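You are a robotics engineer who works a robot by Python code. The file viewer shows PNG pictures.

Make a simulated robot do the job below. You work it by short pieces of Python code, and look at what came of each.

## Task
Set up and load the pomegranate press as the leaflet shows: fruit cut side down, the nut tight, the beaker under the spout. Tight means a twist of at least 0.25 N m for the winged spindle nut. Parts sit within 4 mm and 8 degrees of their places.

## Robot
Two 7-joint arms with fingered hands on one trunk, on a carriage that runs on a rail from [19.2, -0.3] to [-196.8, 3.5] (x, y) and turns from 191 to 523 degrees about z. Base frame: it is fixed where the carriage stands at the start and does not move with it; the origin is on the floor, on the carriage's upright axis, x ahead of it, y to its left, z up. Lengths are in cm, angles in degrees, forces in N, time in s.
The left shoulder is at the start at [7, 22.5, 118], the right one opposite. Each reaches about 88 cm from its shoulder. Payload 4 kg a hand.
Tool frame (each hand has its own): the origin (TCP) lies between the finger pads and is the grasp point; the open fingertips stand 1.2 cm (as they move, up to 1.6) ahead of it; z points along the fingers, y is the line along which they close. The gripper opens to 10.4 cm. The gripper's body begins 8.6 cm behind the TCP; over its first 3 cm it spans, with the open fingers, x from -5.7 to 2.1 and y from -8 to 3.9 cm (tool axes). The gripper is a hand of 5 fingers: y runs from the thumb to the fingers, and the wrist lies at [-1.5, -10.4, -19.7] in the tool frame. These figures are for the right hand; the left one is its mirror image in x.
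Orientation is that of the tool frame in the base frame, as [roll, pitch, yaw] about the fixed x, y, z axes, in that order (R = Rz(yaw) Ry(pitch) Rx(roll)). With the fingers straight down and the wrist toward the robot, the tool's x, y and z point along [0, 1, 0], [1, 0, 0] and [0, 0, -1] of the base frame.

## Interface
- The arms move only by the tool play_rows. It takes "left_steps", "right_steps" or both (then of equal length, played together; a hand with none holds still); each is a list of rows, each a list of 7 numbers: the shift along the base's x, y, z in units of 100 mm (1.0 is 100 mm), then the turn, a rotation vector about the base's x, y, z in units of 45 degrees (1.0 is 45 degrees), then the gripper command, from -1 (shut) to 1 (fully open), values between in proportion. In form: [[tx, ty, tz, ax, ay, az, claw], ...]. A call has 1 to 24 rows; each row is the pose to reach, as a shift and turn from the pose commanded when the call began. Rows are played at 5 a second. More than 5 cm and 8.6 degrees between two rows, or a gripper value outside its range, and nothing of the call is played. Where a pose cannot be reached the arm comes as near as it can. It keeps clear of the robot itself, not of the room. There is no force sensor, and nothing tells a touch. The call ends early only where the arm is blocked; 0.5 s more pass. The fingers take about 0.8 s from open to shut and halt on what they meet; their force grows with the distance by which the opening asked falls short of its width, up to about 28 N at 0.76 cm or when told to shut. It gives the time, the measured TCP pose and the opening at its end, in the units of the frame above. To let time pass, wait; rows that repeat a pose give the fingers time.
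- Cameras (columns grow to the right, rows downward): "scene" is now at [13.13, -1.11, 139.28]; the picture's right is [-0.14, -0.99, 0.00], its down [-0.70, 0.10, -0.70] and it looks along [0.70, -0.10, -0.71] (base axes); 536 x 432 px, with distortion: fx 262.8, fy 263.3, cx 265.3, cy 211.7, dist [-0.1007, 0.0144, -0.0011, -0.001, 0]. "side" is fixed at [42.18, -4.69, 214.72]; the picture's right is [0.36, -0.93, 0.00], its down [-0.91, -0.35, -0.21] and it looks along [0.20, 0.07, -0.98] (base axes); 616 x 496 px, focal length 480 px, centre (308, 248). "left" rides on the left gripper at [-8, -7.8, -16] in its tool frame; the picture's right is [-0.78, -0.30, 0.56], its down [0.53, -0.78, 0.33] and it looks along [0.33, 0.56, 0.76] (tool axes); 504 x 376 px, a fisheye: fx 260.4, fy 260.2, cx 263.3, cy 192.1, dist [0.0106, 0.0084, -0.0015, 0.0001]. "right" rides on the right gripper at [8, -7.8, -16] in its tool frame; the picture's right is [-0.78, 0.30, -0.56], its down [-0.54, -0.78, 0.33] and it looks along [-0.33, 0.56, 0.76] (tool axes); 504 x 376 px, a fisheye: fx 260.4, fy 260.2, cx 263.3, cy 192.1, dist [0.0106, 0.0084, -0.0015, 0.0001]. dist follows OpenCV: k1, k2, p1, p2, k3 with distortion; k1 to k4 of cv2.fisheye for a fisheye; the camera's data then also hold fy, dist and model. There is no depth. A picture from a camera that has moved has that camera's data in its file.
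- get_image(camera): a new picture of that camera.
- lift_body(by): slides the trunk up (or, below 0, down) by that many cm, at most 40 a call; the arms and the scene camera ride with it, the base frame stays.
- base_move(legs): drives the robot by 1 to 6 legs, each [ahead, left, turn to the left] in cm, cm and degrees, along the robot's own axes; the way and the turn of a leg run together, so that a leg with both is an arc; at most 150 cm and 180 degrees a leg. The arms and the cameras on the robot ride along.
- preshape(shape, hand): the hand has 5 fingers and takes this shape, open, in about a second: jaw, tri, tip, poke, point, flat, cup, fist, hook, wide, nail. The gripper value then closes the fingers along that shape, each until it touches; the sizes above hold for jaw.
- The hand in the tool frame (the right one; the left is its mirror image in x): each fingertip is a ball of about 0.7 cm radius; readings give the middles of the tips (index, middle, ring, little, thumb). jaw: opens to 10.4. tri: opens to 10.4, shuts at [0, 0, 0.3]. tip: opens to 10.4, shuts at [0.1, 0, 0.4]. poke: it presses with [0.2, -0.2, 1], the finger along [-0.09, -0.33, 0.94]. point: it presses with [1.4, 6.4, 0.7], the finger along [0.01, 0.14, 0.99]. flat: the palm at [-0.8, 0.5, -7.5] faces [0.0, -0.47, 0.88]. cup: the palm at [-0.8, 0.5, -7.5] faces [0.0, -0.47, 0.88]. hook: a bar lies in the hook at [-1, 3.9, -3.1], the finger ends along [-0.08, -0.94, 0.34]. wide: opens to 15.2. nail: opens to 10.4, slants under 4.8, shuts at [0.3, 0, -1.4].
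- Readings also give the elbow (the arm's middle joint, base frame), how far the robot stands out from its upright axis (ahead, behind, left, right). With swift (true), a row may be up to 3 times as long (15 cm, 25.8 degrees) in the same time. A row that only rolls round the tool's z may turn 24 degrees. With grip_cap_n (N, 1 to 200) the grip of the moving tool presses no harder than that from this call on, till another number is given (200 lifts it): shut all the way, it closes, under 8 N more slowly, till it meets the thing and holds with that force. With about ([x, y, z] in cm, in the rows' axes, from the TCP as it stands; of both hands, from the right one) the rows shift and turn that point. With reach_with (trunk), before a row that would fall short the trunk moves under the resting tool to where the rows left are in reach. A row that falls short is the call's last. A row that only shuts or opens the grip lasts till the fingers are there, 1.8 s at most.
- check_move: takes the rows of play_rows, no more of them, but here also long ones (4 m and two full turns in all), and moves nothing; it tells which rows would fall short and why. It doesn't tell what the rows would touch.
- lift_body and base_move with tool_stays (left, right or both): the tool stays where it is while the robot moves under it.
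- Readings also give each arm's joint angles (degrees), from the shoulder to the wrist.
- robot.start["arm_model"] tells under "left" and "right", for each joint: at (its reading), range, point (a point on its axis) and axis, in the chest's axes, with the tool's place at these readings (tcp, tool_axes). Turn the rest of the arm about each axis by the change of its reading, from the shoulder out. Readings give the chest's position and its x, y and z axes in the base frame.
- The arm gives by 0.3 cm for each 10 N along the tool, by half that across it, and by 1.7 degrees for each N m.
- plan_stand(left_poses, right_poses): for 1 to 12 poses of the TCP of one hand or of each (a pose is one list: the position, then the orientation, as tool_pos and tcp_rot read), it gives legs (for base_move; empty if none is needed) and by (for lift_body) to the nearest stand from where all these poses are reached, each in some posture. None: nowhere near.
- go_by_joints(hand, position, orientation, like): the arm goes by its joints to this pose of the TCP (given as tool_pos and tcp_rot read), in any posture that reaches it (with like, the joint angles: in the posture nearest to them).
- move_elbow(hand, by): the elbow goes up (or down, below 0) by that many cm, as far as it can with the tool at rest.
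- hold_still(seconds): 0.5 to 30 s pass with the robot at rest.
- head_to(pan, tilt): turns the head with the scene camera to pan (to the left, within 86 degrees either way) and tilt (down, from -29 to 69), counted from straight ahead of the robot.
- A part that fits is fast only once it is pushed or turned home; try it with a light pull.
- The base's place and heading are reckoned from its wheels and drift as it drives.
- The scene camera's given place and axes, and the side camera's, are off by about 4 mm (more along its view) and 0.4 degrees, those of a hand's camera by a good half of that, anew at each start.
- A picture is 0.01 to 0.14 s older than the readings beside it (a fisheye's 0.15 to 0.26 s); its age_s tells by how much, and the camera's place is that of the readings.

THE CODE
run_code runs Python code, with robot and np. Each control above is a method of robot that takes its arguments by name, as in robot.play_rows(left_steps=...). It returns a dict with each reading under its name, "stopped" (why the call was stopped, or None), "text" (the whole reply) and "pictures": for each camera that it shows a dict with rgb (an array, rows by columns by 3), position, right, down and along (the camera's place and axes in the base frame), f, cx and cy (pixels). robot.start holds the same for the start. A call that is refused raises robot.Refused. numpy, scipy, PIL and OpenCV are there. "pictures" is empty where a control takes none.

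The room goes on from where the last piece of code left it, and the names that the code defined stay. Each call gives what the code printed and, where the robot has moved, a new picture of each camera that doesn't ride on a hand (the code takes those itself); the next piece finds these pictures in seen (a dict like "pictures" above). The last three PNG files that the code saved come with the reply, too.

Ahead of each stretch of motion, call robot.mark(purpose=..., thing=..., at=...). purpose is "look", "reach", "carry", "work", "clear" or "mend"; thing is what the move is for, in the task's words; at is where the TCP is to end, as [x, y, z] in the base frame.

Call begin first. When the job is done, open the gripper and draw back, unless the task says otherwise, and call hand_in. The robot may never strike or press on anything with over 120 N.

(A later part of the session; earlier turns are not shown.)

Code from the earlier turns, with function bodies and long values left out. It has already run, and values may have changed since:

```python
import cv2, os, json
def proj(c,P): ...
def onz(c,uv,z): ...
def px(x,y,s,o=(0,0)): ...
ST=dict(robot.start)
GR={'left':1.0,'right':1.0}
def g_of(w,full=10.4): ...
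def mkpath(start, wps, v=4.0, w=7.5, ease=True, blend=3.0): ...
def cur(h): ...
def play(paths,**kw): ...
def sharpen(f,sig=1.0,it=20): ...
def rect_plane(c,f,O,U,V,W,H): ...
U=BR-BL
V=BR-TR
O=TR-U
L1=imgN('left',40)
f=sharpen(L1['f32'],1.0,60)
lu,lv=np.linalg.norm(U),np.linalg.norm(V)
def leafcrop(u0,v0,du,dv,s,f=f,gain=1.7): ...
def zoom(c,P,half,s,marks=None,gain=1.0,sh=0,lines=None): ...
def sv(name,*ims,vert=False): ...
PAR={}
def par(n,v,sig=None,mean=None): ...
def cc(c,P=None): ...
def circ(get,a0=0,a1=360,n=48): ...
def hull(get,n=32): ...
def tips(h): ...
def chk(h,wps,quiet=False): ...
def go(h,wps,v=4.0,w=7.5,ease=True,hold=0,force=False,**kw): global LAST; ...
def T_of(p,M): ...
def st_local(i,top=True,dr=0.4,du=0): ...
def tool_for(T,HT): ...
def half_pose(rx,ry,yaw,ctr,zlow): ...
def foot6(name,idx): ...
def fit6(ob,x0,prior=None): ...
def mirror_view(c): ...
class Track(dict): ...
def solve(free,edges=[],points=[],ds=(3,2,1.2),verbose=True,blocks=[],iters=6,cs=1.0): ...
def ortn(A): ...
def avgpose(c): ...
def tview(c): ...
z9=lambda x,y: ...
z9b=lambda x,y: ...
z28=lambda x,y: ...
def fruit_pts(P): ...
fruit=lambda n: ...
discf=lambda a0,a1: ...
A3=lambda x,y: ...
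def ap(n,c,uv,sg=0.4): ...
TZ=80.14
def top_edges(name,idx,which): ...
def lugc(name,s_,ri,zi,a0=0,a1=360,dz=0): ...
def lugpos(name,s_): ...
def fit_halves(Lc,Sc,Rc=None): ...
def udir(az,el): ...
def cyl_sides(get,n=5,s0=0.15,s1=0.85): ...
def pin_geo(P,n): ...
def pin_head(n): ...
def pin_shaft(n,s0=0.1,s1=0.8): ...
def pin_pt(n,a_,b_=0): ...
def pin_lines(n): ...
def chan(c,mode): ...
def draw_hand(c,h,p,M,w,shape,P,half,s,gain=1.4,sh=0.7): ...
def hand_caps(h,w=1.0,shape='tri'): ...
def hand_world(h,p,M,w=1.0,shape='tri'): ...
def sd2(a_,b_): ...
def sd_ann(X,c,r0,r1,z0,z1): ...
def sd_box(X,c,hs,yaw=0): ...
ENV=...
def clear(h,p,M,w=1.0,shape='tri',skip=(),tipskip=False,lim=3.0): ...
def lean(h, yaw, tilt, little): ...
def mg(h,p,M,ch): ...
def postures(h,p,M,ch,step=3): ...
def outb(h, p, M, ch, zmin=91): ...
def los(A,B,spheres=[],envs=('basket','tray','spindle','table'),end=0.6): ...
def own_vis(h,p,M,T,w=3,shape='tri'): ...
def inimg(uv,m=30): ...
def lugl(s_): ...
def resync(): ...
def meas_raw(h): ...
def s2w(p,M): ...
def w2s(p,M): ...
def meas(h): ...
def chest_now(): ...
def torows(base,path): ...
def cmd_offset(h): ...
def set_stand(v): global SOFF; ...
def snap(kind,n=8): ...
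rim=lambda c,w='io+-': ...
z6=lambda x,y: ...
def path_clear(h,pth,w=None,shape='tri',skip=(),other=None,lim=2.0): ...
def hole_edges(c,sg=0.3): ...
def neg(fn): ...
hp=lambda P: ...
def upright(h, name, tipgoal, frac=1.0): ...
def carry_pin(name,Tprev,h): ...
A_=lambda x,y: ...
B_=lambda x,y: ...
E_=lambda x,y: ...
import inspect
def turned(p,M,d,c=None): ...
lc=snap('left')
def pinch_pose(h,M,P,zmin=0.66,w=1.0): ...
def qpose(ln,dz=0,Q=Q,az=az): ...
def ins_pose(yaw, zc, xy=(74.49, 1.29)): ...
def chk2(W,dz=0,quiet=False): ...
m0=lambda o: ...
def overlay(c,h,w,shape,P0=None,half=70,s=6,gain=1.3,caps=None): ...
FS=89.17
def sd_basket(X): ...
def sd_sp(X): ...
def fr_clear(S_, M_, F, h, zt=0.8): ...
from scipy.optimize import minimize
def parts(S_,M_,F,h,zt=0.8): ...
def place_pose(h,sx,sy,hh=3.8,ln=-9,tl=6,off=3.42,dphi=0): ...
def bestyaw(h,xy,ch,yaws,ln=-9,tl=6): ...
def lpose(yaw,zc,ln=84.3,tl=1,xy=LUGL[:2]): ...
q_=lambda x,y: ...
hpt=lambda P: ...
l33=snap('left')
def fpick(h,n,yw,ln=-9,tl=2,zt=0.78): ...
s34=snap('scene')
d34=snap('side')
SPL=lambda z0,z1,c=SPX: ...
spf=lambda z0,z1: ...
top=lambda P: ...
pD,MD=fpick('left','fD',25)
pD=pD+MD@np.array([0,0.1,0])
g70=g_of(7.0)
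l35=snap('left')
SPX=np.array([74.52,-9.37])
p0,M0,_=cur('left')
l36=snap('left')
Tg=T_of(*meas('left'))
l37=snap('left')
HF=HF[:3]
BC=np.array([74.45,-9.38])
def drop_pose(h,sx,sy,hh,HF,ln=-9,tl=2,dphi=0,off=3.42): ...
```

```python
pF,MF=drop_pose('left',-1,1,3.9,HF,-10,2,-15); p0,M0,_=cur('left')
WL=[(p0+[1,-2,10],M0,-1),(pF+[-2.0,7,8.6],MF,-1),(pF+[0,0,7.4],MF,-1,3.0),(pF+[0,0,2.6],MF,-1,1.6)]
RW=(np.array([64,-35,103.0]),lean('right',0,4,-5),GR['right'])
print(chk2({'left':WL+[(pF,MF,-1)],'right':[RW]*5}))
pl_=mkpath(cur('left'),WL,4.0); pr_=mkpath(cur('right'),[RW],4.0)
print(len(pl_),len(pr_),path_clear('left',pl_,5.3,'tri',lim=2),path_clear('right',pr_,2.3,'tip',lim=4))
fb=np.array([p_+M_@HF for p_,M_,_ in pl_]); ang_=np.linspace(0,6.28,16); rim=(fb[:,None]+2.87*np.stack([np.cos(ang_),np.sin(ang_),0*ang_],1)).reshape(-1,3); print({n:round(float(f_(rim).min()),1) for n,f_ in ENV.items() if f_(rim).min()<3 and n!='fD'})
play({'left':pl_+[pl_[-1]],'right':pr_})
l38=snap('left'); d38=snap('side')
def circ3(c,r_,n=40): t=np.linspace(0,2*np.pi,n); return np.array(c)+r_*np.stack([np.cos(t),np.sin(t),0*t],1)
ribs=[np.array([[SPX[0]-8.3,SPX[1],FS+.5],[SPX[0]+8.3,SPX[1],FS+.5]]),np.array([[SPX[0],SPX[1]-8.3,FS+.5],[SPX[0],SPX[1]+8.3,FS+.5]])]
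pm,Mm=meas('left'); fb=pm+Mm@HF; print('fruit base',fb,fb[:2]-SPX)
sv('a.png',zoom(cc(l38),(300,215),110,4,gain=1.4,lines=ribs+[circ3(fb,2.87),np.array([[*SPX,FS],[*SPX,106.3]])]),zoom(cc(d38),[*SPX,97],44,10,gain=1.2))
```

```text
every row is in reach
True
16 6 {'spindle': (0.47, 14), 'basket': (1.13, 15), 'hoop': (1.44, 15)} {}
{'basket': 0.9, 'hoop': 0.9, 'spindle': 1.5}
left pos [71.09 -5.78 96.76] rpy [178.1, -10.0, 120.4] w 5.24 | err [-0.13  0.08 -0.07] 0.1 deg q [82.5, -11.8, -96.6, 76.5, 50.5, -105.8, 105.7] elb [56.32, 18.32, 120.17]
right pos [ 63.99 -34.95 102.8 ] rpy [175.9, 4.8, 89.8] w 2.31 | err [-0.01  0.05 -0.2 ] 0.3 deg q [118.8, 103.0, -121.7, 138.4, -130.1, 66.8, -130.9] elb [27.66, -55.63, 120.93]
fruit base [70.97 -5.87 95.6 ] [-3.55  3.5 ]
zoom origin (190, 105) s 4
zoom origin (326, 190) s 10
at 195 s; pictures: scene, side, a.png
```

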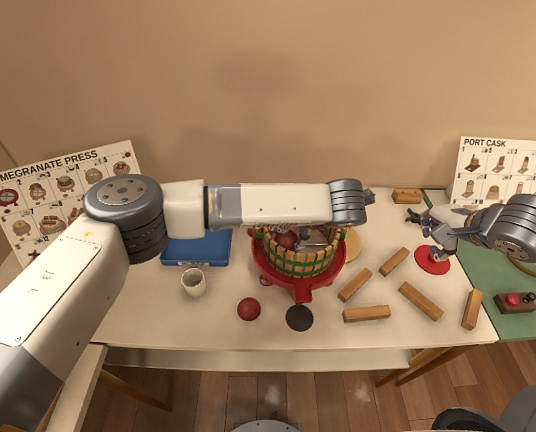

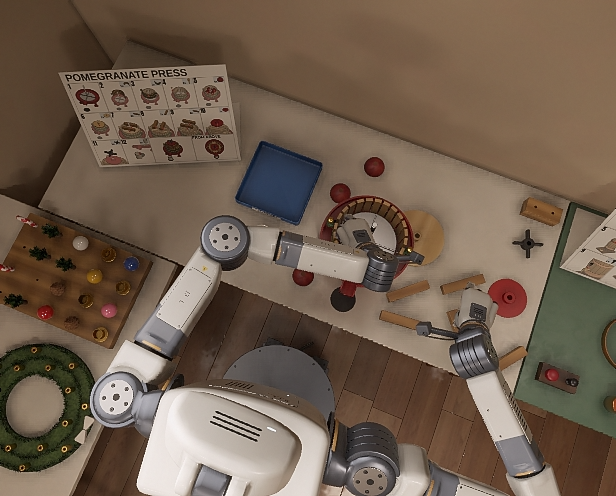

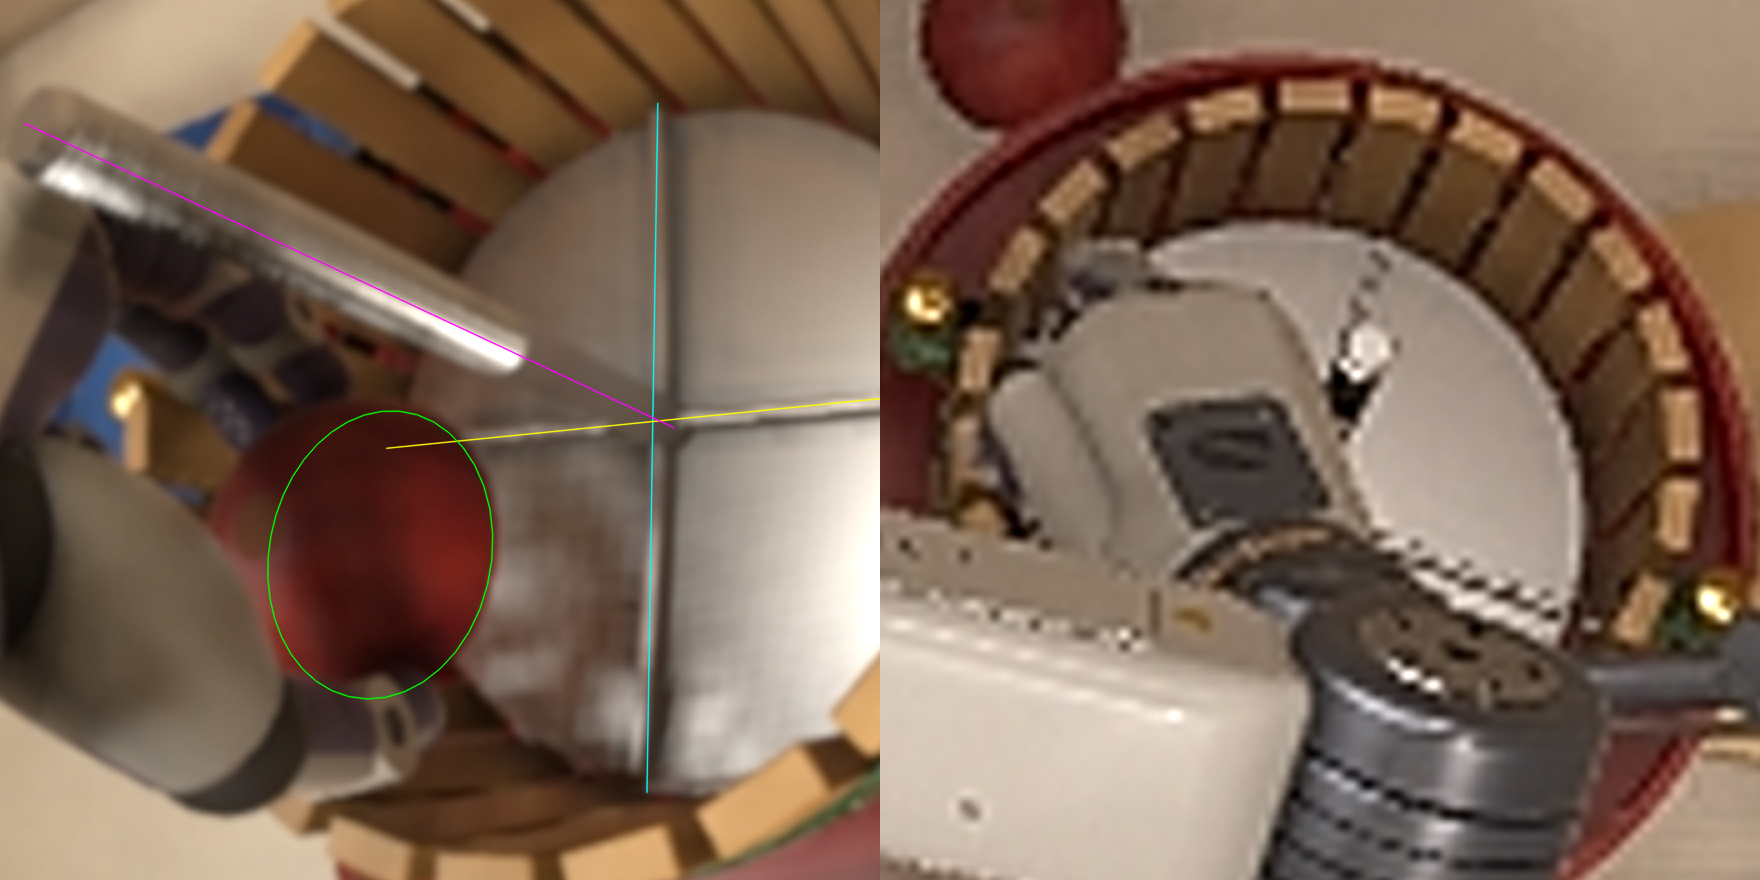

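```python
go('left',[(pF+[0.05,-0.04,0],MF,-1,0.7)],hold=1)
pm,Mm=meas('left'); fb=pm+Mm@HF; print('fruit base',fb,fb[:2]-SPX,np.array(ST['left_fingertips']))
l39=snap('left'); d39=snap('side'); s39=snap('scene')
sv('a.png',zoom(cc(l39),(290,215),110,4,gain=1.4,lines=ribs+[circ3(fb,2.87),np.array([[*SPX,FS],[*SPX,106.3]])]),zoom(cc(d39),[72,-5,98],30,14,gain=1.2))
```

```text
left pos [71.26 -5.95 94.31] rpy [178.1, -10.0, 120.4] w 5.24 | err [-0.01 -0.05  0.08] 0.1 deg q [78.1, -12.0, -96.1, 74.7, 45.7, -105.2, 104.7] elb [55.49, 18.05, 117.44]
fruit base [71.14 -6.04 93.15] [-3.38  3.33] [[-0.85  3.3   0.41]
 [ 0.88  3.23  0.42]
 [ 2.55 -0.51 -6.23]
 [ 3.7  -0.54 -6.76]
 [-0.04 -3.46  0.23]]
zoom origin (180, 105) s 4
zoom origin (320, 206) s 14
at 197 s; pictures: scene, side, a.png
```

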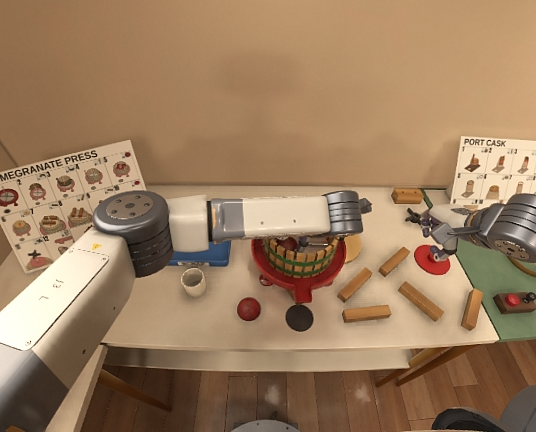

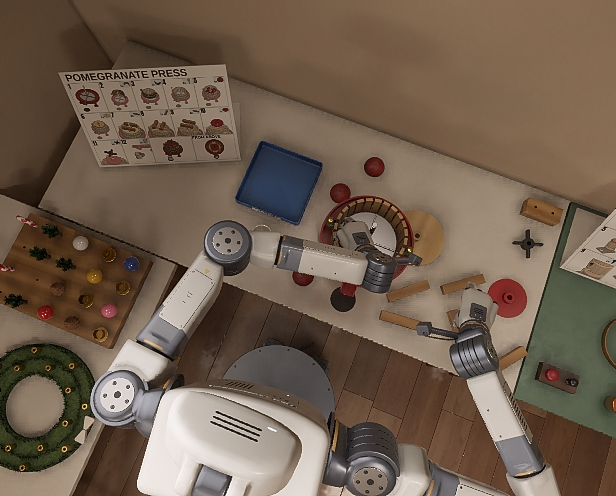

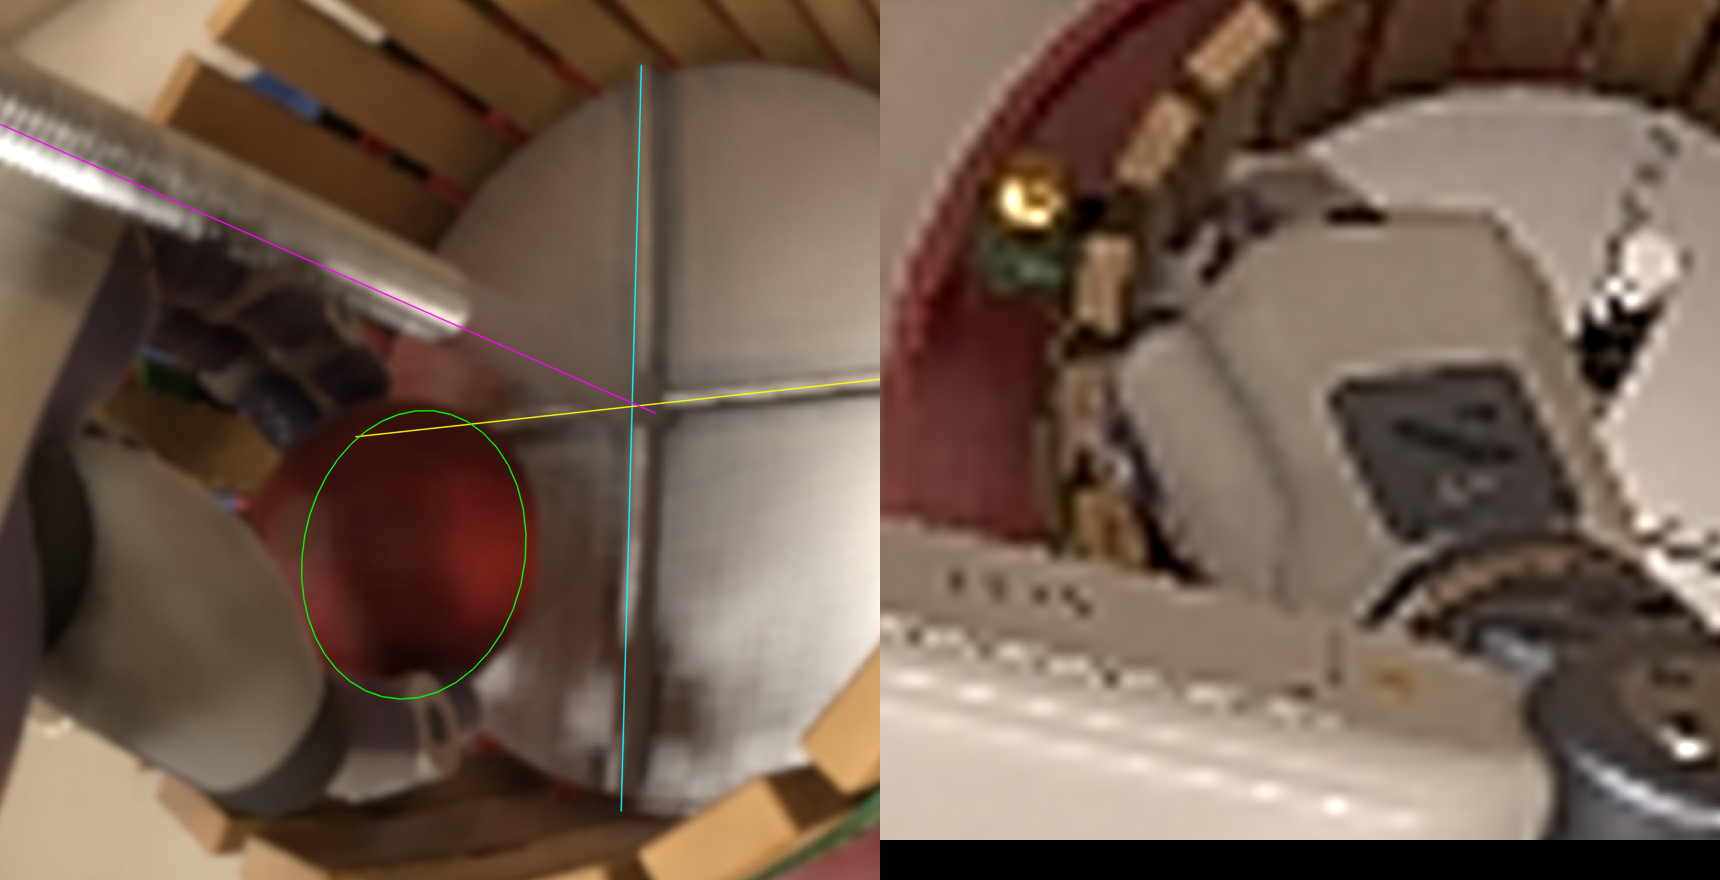

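```python
p0,M0,_=cur('left'); p1=p0+[-0.05,0.12,-0.15]; g61=g_of(6.1)
robot.mark(purpose='clear',thing='fruit half',at=(p1+[0,0,9]).round(1).tolist())
play({'left':[(p1,M0,-1),(p1,M0,g61),(p1,M0,g61)]})
l40=snap('left')
par('qNL',[*(SPX+[-3.42,3.42])],[1,1])
fruitz=lambda n,z=FS:hull(lambda P:fruit_pts(P)+[*P[n][:2],z],24)
sv('a.png',zoom(cc(l40),(300,230),100,4.5,gain=1.5,lines=ribs+[circ3([*PAR['qNL'],FS],2.87)]))
```

```text
left pos [71.14 -5.81 94.28] rpy [178.1, -10.0, 120.4] w 6.23 | err [-0.08 -0.03  0.2 ] 0.1 deg q [78.0, -11.7, -96.2, 75.2, 45.6, -105.3, 104.9] elb [55.67, 18.22, 117.48]
zoom origin (200, 130) s 4.5
at 198 s; pictures: scene, side, a.png
```

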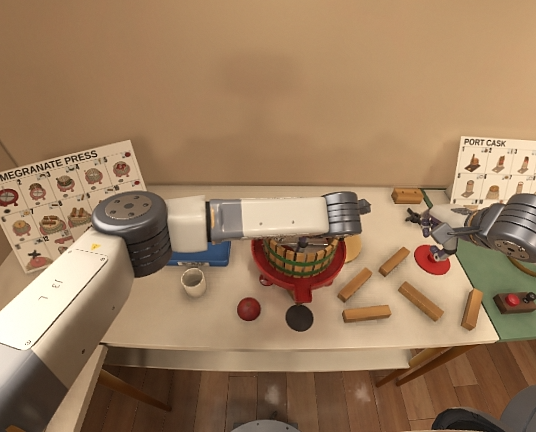

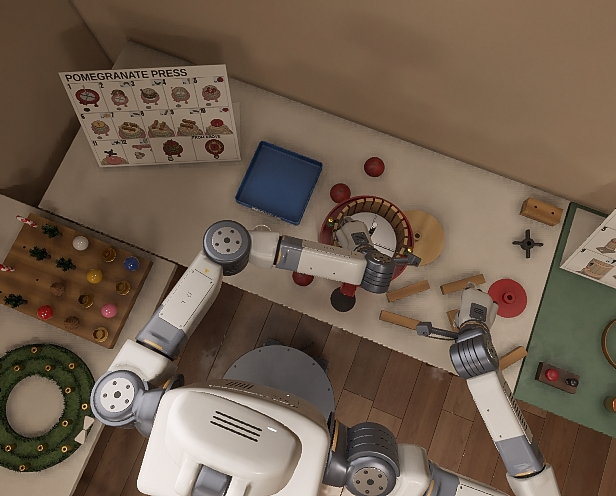

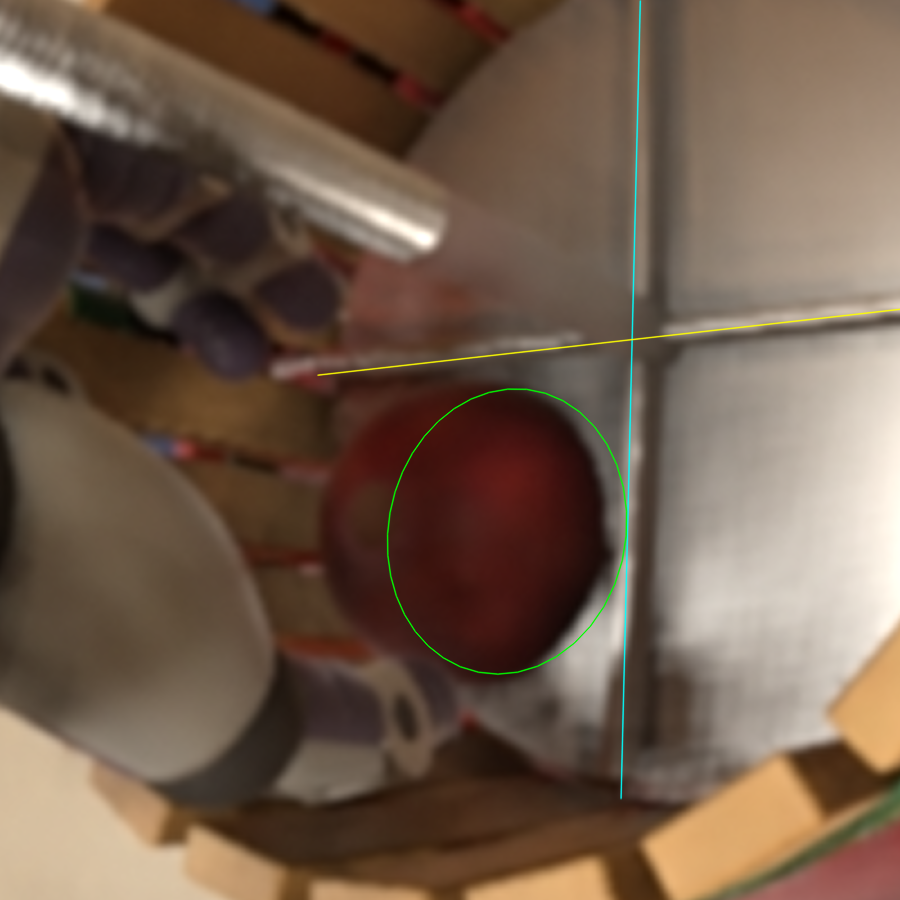

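```python
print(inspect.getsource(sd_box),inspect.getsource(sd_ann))
ENV.pop('fD',None)
def sd_cyl(X,c,r_,z0,z1):
    dr=np.hypot(X[:,0]-c[0],X[:,1]-c[1])-r_; dz=np.maximum(z0-X[:,2],X[:,2]-z1); return np.hypot(np.maximum(dr,0),np.maximum(dz,0))+np.minimum(np.maximum(dr,dz),0)
ENV['pins']=lambda X:np.minimum(sd_cyl(X,(74.57,1.2),0.65,92,97.2),sd_cyl(X,(74.32,-20.06),0.65,92,97.2))
for uv in [(262,141),(323,161),(301,225),(236,194)]: print(onz(cc(d34),uv,83).round(1))
ch=chest_now()
for yw in (-70,-64,-58,-52):
    for ln in (-9,-4,0):
        p_,M_=fpick('left','fB',yw,ln); pc=path_clear('left',[(p_+[0,0,z_],M_,0) for z_ in np.arange(0,20,1.0)],6.8,'tri',skip=('table','fB'),lim=3)
        print(yw,ln,outb('left',p_,M_,ch),pc)
```

```text
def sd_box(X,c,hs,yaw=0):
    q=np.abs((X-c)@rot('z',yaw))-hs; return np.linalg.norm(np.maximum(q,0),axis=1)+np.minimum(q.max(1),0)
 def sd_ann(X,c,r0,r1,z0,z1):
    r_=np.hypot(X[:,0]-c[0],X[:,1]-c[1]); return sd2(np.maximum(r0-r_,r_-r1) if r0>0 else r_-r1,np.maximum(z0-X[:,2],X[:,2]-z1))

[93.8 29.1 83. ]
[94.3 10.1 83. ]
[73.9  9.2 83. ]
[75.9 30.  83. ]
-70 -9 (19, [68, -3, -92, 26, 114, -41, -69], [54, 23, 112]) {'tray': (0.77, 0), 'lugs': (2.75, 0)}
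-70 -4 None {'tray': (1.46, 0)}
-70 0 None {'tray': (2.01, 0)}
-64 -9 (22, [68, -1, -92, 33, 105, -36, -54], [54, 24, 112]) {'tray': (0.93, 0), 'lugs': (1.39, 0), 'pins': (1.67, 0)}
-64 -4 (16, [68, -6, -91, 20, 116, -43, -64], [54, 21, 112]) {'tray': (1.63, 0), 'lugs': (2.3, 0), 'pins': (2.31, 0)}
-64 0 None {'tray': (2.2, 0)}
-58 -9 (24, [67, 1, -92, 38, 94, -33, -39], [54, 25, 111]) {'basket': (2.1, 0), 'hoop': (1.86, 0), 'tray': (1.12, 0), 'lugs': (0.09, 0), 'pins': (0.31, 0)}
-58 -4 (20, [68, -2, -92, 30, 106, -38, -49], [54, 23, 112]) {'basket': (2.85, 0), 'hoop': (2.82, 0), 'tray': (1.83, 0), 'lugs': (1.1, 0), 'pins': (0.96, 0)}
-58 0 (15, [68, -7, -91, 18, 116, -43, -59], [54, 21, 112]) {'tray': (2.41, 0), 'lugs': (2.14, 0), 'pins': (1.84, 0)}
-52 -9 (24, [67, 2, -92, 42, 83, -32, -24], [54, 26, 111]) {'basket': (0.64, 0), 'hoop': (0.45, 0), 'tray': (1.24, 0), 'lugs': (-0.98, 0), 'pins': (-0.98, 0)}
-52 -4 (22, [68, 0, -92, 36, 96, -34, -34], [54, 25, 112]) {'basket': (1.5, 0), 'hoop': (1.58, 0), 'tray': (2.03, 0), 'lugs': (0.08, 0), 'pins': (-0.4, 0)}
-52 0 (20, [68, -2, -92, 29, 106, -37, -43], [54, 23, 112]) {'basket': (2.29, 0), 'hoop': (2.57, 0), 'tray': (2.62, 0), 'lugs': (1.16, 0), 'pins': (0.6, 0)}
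at 198 s; pictures: none, as the robot has not moved
```

```python
ENV['blue']=lambda X:sd_box(X,np.array([84.6,19.8,81.6]),np.array([10.3,10.5,1.5]))
p0,M0,_=cur('left'); pB,MB=fpick('left','fB',-66,-7); g68=g_of(6.8)
W=[(p0+[0,0,6.8],M0,g61,2.5),(np.array([73.5,2.5,103.5]),lean('left',5,2,-8),g61),(np.array([83.5,6.5,101.5]),lean('left',-48,2,-7),g68),(pB+[0.3,0.3,11],MB,g68)]
print(chk('left',W+[(pB,MB,g68)])); pth=mkpath(cur('left'),W,4.0,8); print(len(pth),path_clear('left',pth,6.5,'tri',lim=2.5))
play({'left':pth[:4]})
robot.mark(purpose='reach',thing='fruit half',at=pB.round(1).tolist())
play({'left':pth[4:]+[pth[-1]]})
l41=snap('left'); d41=snap('side')
sv('a.png',cv2.resize(l41['rgb'],None,fx=1.8,fy=1.8,interpolation=cv2.INTER_CUBIC),zoom(cc(d41),[*SPX,91],40,9,gain=1.2,lines=ribs+[circ3([*PAR['qNL'],FS],2.87)]))
```

```text
every row is in reach
True
17 {'basket': (0.71, 0), 'hoop': (0.78, 0), 'spindle': (0.53, 0)}
left pos [ 71.65  -3.84 101.14] rpy [177.9, -9.9, 115.4] w 6.23 | err [-0.02  0.32 -0.25] 0.3 deg q [84.5, -6.5, -91.1, 83.6, 48.8, -108.1, 99.3] elb [56.38, 21.16, 121.38]
left pos [87.91  2.64 92.33] rpy [177.8, -7.0, 24.5] w 6.93 | err [-0.03  0.13  0.06] 0.3 deg q [73.9, 5.9, -80.8, 47.1, 93.0, -49.0, -42.9] elb [54.71, 28.83, 115.44]
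zoom origin (327, 199) s 9
at 204 s; pictures: scene, side, a.png
```

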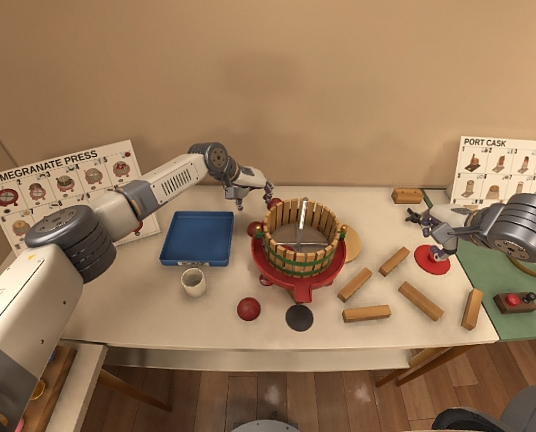

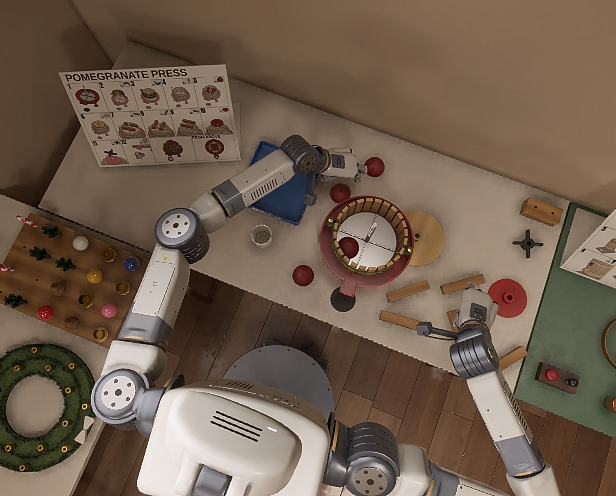

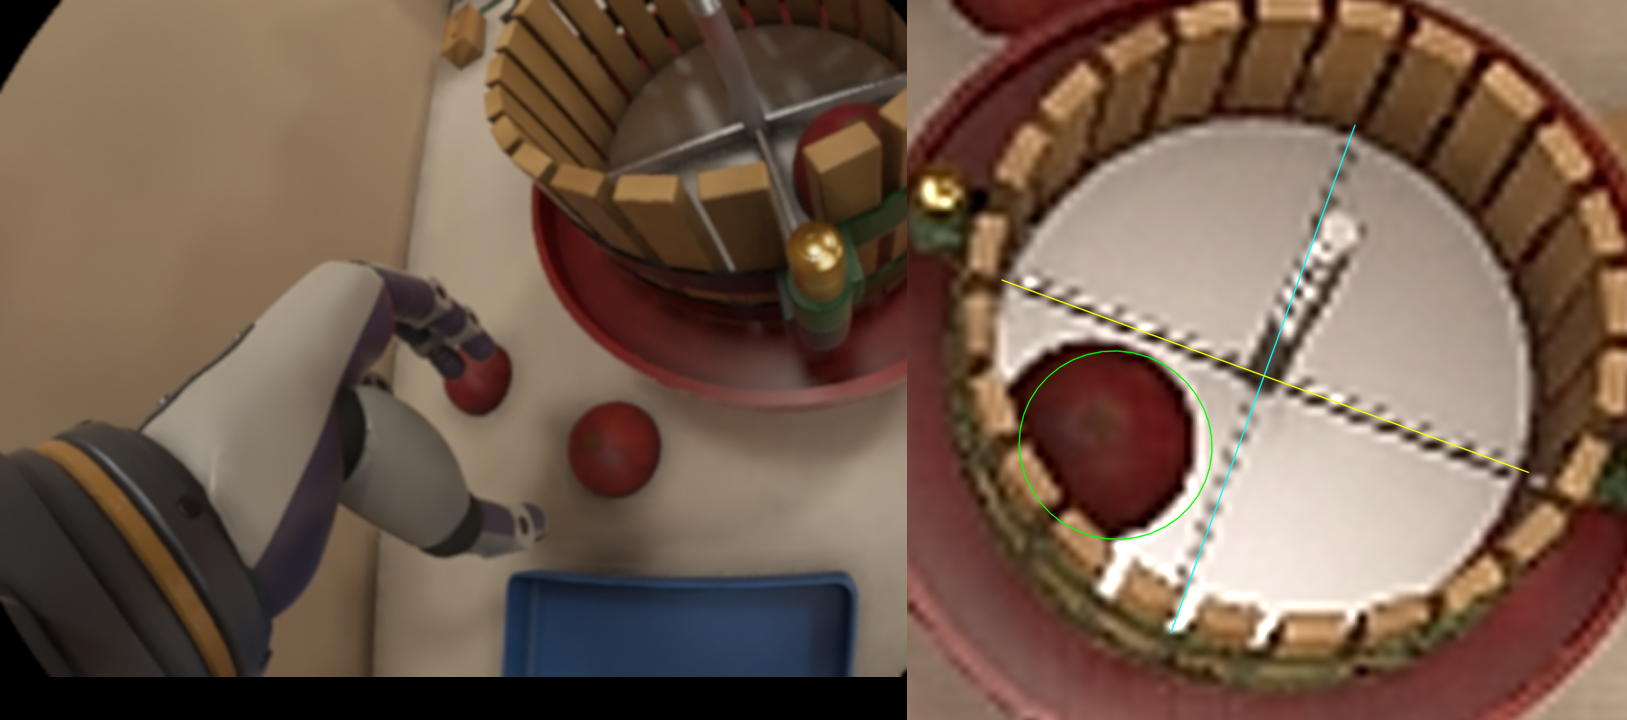

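```python
solve(['qNL'],[(d41,circ(lambda P:(*P['qNL'],FS+0.4,2.85),-120,80,20),'red')]); print(PAR['qNL']-SPX)
G=globals(); views={k:v for k,v in G.items() if isinstance(v,dict) and 'rgb' in v and 'position' in v}
LC=np.array([80,50,95.]); seen_=set()
for k,v in views.items():
    d_=np.linalg.norm(v['position']-LC); key=tuple(np.round(v['position'],2))
    if d_<45 and key not in seen_: seen_.add(key); print(k,v.get('name'),v['position'].round(0),round(d_))
print([k for k,v in G.items() if isinstance(v,np.ndarray) and v.ndim==3 and not k.startswith('_')][:40])
print([k for k,v in G.items() if callable(v) and not k.startswith('_') and getattr(v,'__module__',None) in ('__main__',None,'builtins')])
import os; print([f for f in os.listdir('.') if f.endswith('png')])
```

```text
qNL [70.86 -5.3 ] +- [0.06 0.05]
edges Si154:19/0.15
[-3.66  4.07]
c Le49 [ 60.  23. 118.] 41
L1 L1 [ 64.  36. 113.] 27
L2 L2 [ 85.  18. 120.] 41
L3 Le4 [ 94.  11. 111.] 44
L4 Le7 [ 94.  11. 111.] 44
L11 Le25 [ 60.  23. 118.] 41
L13 Le33 [ 60.  23. 118.] 41
L14 Le37 [ 60.  23. 118.] 41
L15 Le41 [ 60.  23. 118.] 41
L16 Le45 [ 60.  23. 118.] 41
r22 Ri116 [50. 29. 95.] 37
l29 Le130 [ 67.  15. 110.] 40
l33 Le139 [ 67.  16. 104.] 38
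l34 Le140 [ 59.  16. 104.] 40
l35 Le144 [60. 16. 96.] 40
l36 Le145 [60. 16. 96.] 40
l37 Le146 [60. 16. 99.] 40
['im', 'f']
['save', 'camR', 'proj', 'ray', 'onz', 'tri', 'px', 'a', 'b', 'l', 'r', 'ortho', 'c7', 's6', 'fk', 'rpy2R', 'R2rpy', 'rot', 'ori', 'meas', 'g_of', 'upd', 'ang', 'handcam', 'warp_view', 'chest_now', 'chest_at', 'ik', 'sols', 'best', 'mkpath', 'torows', 'cur', 'show', 'play', 'go', 'chk', 'sync', 'img', 'imgN', 'sharpen', 't3', 'rect_plane', 'leafcrop', 'zoom', 'sv', 'tag', 'par', 'cc', 'vnoise', 'chan', 'find_edges', 'solve', 'circ', 'seg', 'ring', 'hull', 'fruit', 'matf', 'platef', 'trayf', 'c4', 'addpt', 'staves', 'stave_top', 'foot', 'toolcam', 'onplane', 'planeof', 'snap', 'tips', 'diff', 'l4', 'cmd_offset', 'grip', 'stf', 'edge_rel', 'stb', 'neg', 'T_of', 'pose6', 'to6', 'xf', 'half_lines', 'st_local', 'A_', 'B_', 'tool_for', 'half_pose', 'foot6', 'fit6', 'mirror_view', 'Track', 'ortn', 'avgpose', 'tview', 'z9', 'z9b', 'z28', 'fruit_pts', 'discf', 'A3', 'ap', 'top_edges', 'lugc', 'lugpos', 'fit_halves', 'udir', 'cyl_sides', 'pin_geo', 'pin_head', 'pin_shaft', 'pin_pt', 'pin_lines', 'hand_caps', 'hand_world', 'draw_hand', 'sd2', 'sd_ann', 'sd_box', 'clear', 'lean', 'mg', 'postures', 'outb', 'los', 'own_vis', 'inimg', 'lugl', 'resync', 'meas_raw', 's2w', 'w2s', 'set_stand', 'z6', 'path_clear', 'E_', 'hole_edges', 'hp', 'upright', 'carry_pin', 'fn', 'pinch_pose', 'turned', 'q_', 'qpose', 'ins_pose', 'chk2', 'm0', 'overlay', 'sd_basket', 'sd_sp', 'fr_clear', 'parts', 'f_', 'place_pose', 'bestyaw', 'lpose', 'hpt', 'fpick', 'SPL', 'spf', 'top', 'drop_pose', 'circ3', 'fruitz', 'sd_cyl']
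['a.png', 'c.png', 'b.png']
at 204 s; pictures: none, as the robot has not moved
```

```python
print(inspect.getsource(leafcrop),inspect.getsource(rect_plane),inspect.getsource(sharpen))
sv('a.png',cv2.resize(L1['rgb'],None,fx=3,fy=3,interpolation=cv2.INTER_CUBIC))
```

```text
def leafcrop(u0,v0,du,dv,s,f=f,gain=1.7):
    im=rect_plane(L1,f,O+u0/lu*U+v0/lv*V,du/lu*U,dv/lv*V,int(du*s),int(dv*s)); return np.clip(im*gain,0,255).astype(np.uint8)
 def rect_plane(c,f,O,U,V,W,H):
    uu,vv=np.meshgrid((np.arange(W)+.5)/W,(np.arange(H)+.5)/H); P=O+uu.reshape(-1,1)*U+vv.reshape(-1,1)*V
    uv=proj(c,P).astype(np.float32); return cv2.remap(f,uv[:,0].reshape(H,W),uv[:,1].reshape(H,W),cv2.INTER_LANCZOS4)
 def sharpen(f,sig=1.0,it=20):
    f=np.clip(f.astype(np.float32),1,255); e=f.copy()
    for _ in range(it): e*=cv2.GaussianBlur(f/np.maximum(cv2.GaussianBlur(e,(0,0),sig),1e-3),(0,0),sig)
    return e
at 204 s; pictures: a.png
```

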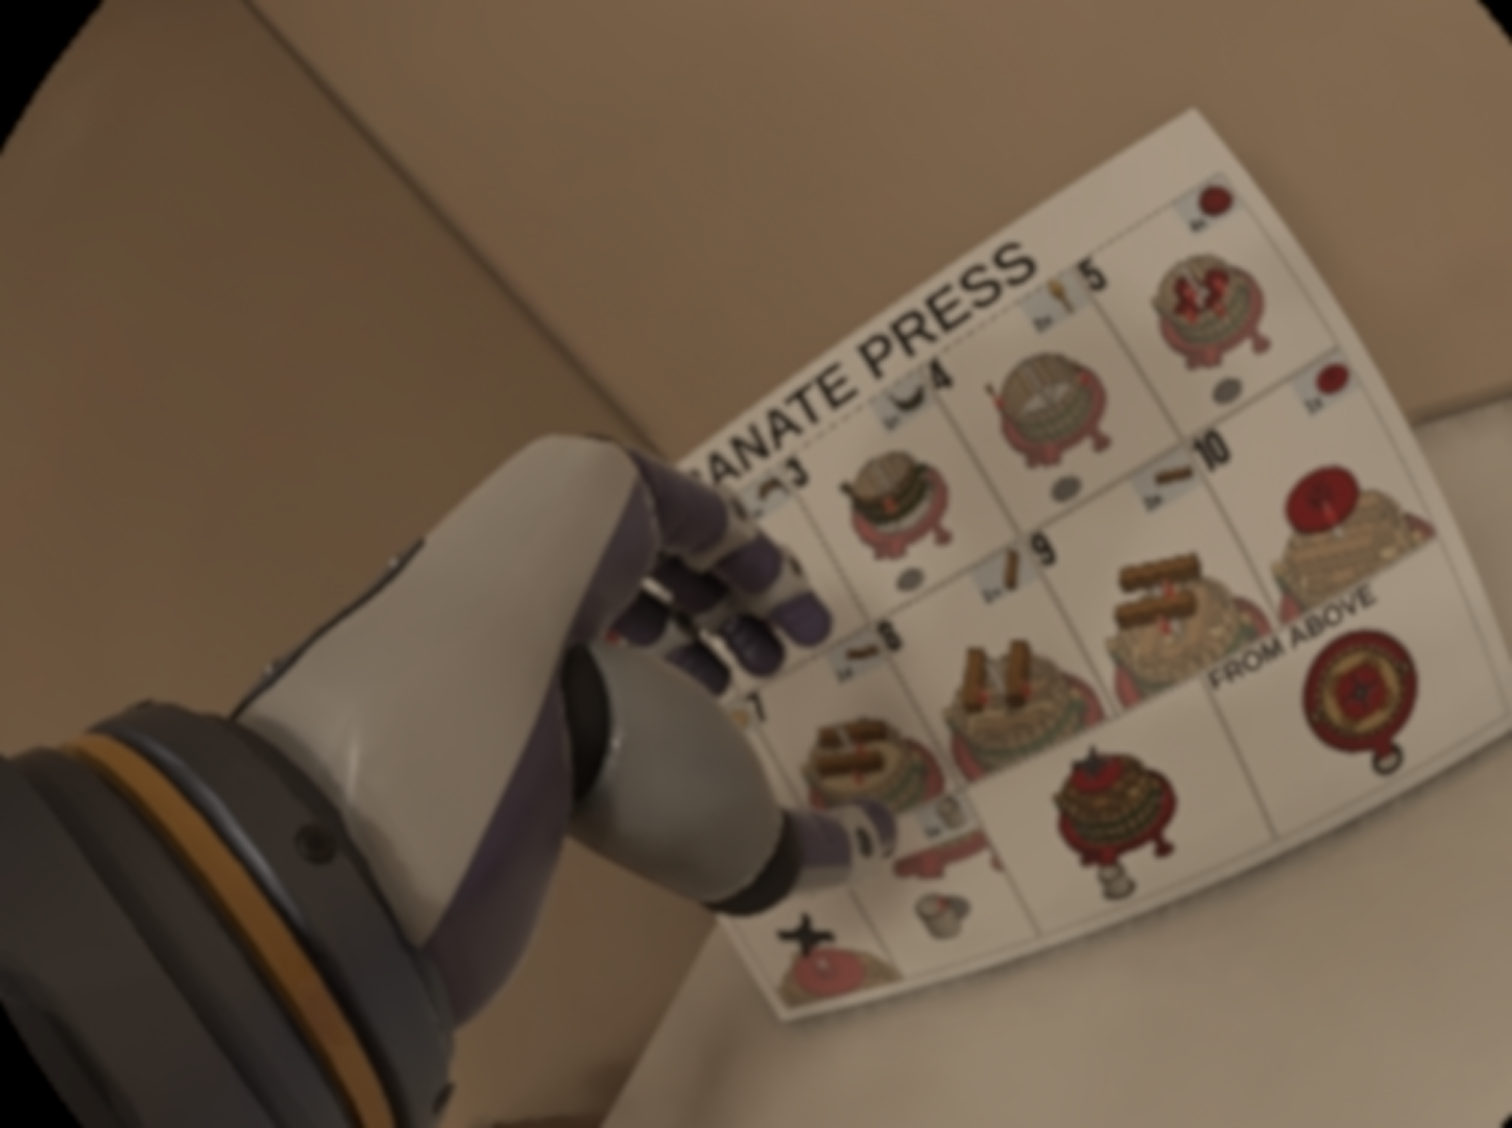

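```python
print(O,U,V,lu,lv, f.shape if hasattr(f,'shape') else f)
fs=sharpen(L1['f32'] if 'f32' in L1 else L1['rgb'].astype(np.float32),1.0,30)
full=leafcrop(0,0,lu,lv,36,f=fs); sv('a.png',full)
```

```text
[ 83.6   78.02 106.95] [ 16.76 -38.21  -0.01] [-13.23  -5.96 -26.17] 41.72878064884766 29.928206715195564 (376, 504, 3)
at 204 s; pictures: a.png
```

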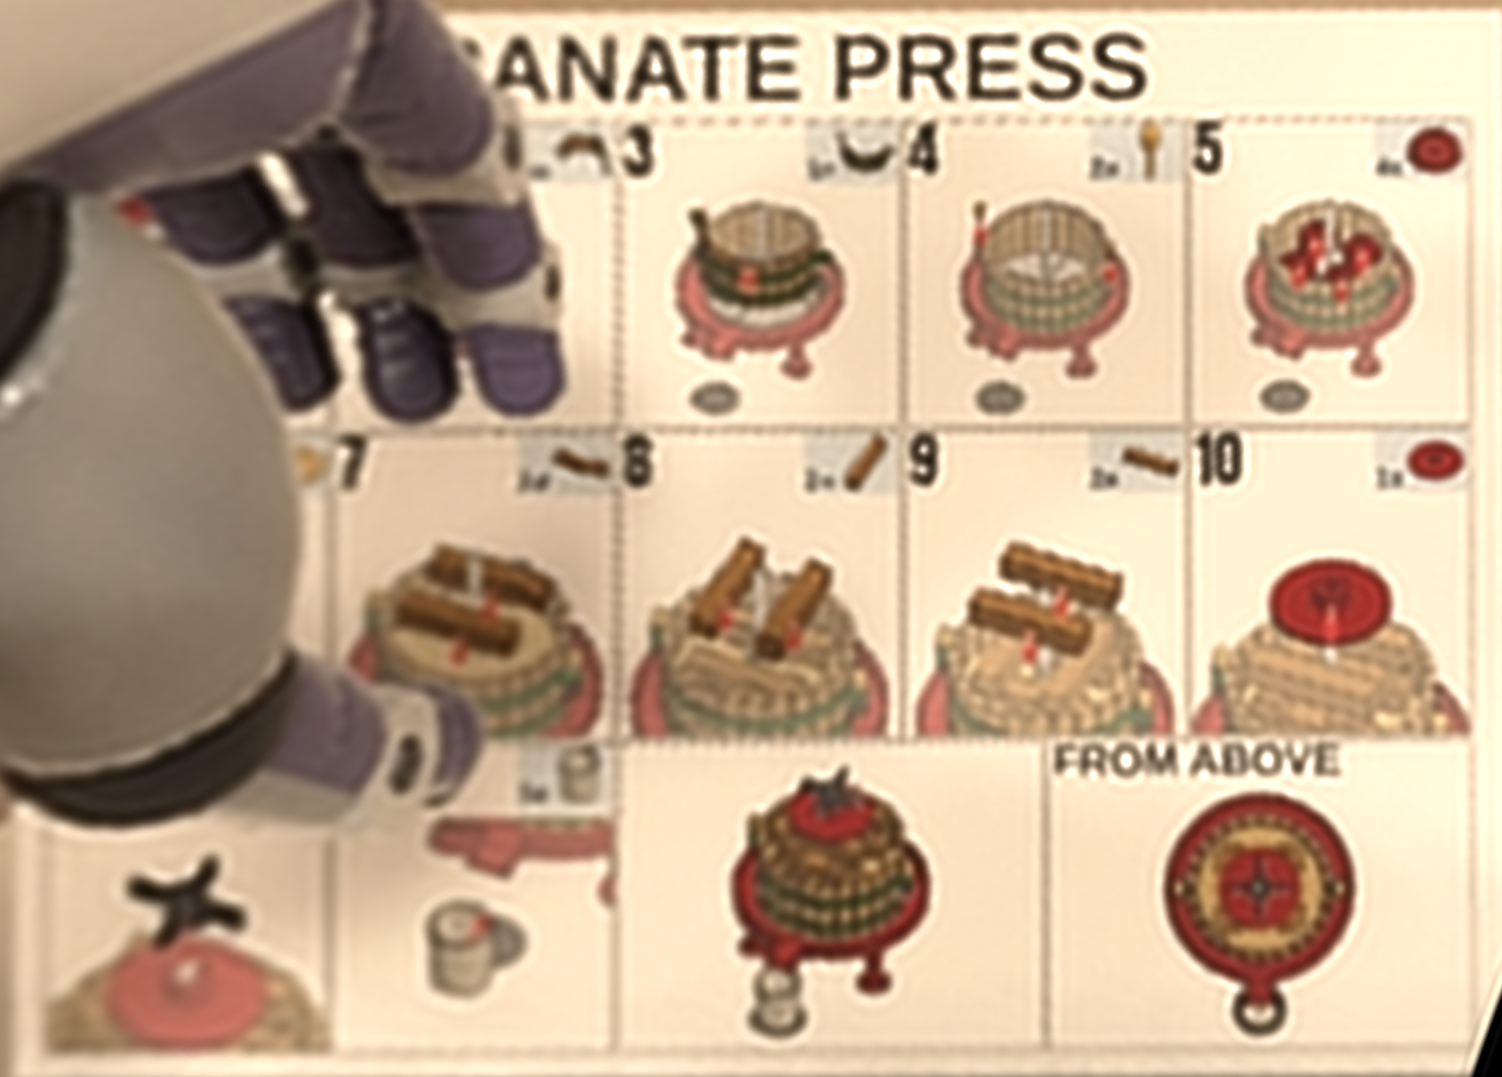

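```python
def sd_sp(X):
    dr=np.hypot(X[:,0],X[:,1])-0.52; dz=X[:,2]-106.35
    return np.where(dz>0,np.hypot(np.maximum(dr,0),dz),dr)
def opt_tip(shape,w,tipv,r_tip,z_tip,starts=40,seed=0,S_=None):
    S_=hand_caps('right',w,shape) if S_ is None else S_; rng=np.random.default_rng(seed); out=[]
    far=np.linalg.norm(S_[:,:3]-tipv,axis=1)>0.0
    def f_(x):
        M_=lean('right',90+x[0],x[1],x[2]); p_=np.array([r_tip,0,FS+z_tip])-M_@tipv; X=S_[:,:3]@M_.T+p_
        return -min((sd_basket(X)-S_[:,3]).min(),(sd_sp(X)-S_[:,3]).min(),(X[:,2]-S_[:,3]-(FS+z_tip-1.0)).min()+0.6)
    for i in range(starts):
        x0=np.array([rng.uniform(-180,180),rng.uniform(-40,20),rng.uniform(-30,10)])
        r_=minimize(f_,x0,method='Nelder-Mead',options=dict(xatol=.3,fatol=.01,maxfev=200,initial_simplex=x0+np.vstack([np.zeros(3),np.diag([15,8,8])])))
        out.append((round(-r_.fun,2),int((r_.x[0]+180)%360-180),int(r_.x[1]),int(r_.x[2])))
    out.sort(reverse=True); res=[]
    for o in out:
        if all(abs((o[1]-q[1]+180)%360-180)>25 for q in res): res.append(o)
    return res[:3]
for r_tip,z_tip in [(5.3,3.8),(6.5,3.5),(7.1,3.2)]:
    print(r_tip,z_tip)
    print('  closed tri',opt_tip('tri',0,np.array([0,0,0.35]),r_tip,z_tip,20))
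    print('  open tri fingers',opt_tip('tri',6,np.array([0.85,3.7,0.4]),r_tip,z_tip,20))
    print('  open tip index',opt_tip('tip',9,np.array([0.35,5.2,0.4]),r_tip,z_tip,20))
    print('  open tip thumb',opt_tip('tip',6,np.array([0,-3.78,0.25]),r_tip,z_tip,20))
```

```text
5.3 3.8
  closed tri [(np.float64(0.35), 166, -6, -8), (np.float64(0.27), -136, 31, -16), (np.float64(0.18), -80, 24, -38)]
  open tri fingers [(np.float64(0.9), 129, -14, -12), (np.float64(0.9), 94, -24, -9), (np.float64(0.5), -87, -11, -36)]
  open tip index [(np.float64(0.9), 132, -26, 1), (np.float64(0.9), 95, -34, -2), (np.float64(0.9), 62, -30, -23)]
  open tip thumb [(np.float64(0.76), 18, 24, -10), (np.float64(0.74), -107, 37, -27), (np.float64(0.6), 77, 8, 15)]
6.5 3.5
  closed tri [(np.float64(0.13), 147, -25, -4), (np.float64(0.08), 59, -30, -2), (np.float64(0.01), 5, 9, -26)]
  open tri fingers [(np.float64(0.9), 117, -26, -20), (np.float64(0.9), 91, -26, -27), (np.float64(0.9), 65, -28, -33)]
  open tip index [(np.float64(0.86), 82, -43, -9), (np.float64(0.7), -52, -25, -10), (np.float64(0.6), -84, -16, -34)]
  open tip thumb [(np.float64(0.61), 24, 19, -18), (np.float64(0.59), -137, 41, -11), (np.float64(0.31), -163, 23, 0)]
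7.1 3.2
  closed tri [(np.float64(0.01), 139, -34, -3), (np.float64(-0.03), 59, -33, -5), (np.float64(-0.15), 10, 10, -32)]
  open tri fingers [(np.float64(0.72), 106, -32, -18), (np.float64(0.72), 75, -32, -35), (np.float64(0.66), 141, -22, -6)]
  open tip index [(np.float64(0.72), 82, -49, -10), (np.float64(0.62), 128, -41, 6), (np.float64(0.47), -54, -24, -15)]
  open tip thumb [(np.float64(0.39), 25, 27, -24), (np.float64(0.24), -170, 21, 4), (np.float64(0.2), 66, -4, 0)]
at 204 s; pictures: none, as the robot has not moved
```

```python
def overlay2(c,h,pose,w,shape,ctr,half,s,gain=1.3,caps=None):
    p_,M_=pose; X,rr=hand_world(h,p_,M_,w,shape) if caps is None else (caps[:,:3]@M_.T+p_,caps[:,3]); k=cc(c)
    im=zoom(k,ctr,half,s,gain=gain,sh=0); u,v=proj(k,ctr)[0]; x0,y0=int(round(u-half)),int(round(v-half)); m=np.zeros(im.shape[:2],np.uint8)
    for x,r_ in zip(X,rr):
        d=x-k['position']; e1=np.cross(d,[.1,.2,1]); e1/=np.linalg.norm(e1); e2=np.cross(d,e1); e2/=np.linalg.norm(e2); t=np.linspace(0,2*np.pi,20)[:,None]
        q=(proj(k,x+r_*(np.cos(t)*e1+np.sin(t)*e2))-[x0,y0]+.5)*s-.5; cv2.fillPoly(m,[q.round().astype(np.int32)],1)
    cs,_=cv2.findContours(m,cv2.RETR_LIST,cv2.CHAIN_APPROX_NONE); cv2.drawContours(im,cs,-1,(0,255,0),1); return im
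ps38=s2w(*l38['tcp']); s41=snap('scene')
sv('a.png',overlay2(d38,'left',ps38,5.3,'tri',[71,-6,103],32,13),overlay2(d41,'left',meas('left'),6.9,'tri',meas('left')[0]+[-2,2,6],32,13))
sv('b.png',overlay2(s41,'left',meas('left'),6.9,'tri',meas('left')[0]+[-2,2,6],30,14),overlay2(s41,'right',meas('right'),2.3,'tip',meas('right')[0]+[-2,0,6],40,10.5))
```

```text
zoom origin (323, 204) s 13
zoom origin (301, 141) s 13
zoom origin (215, 162) s 14
zoom origin (407, 193) s 10.5
at 204 s; pictures: a.png, b.png
```

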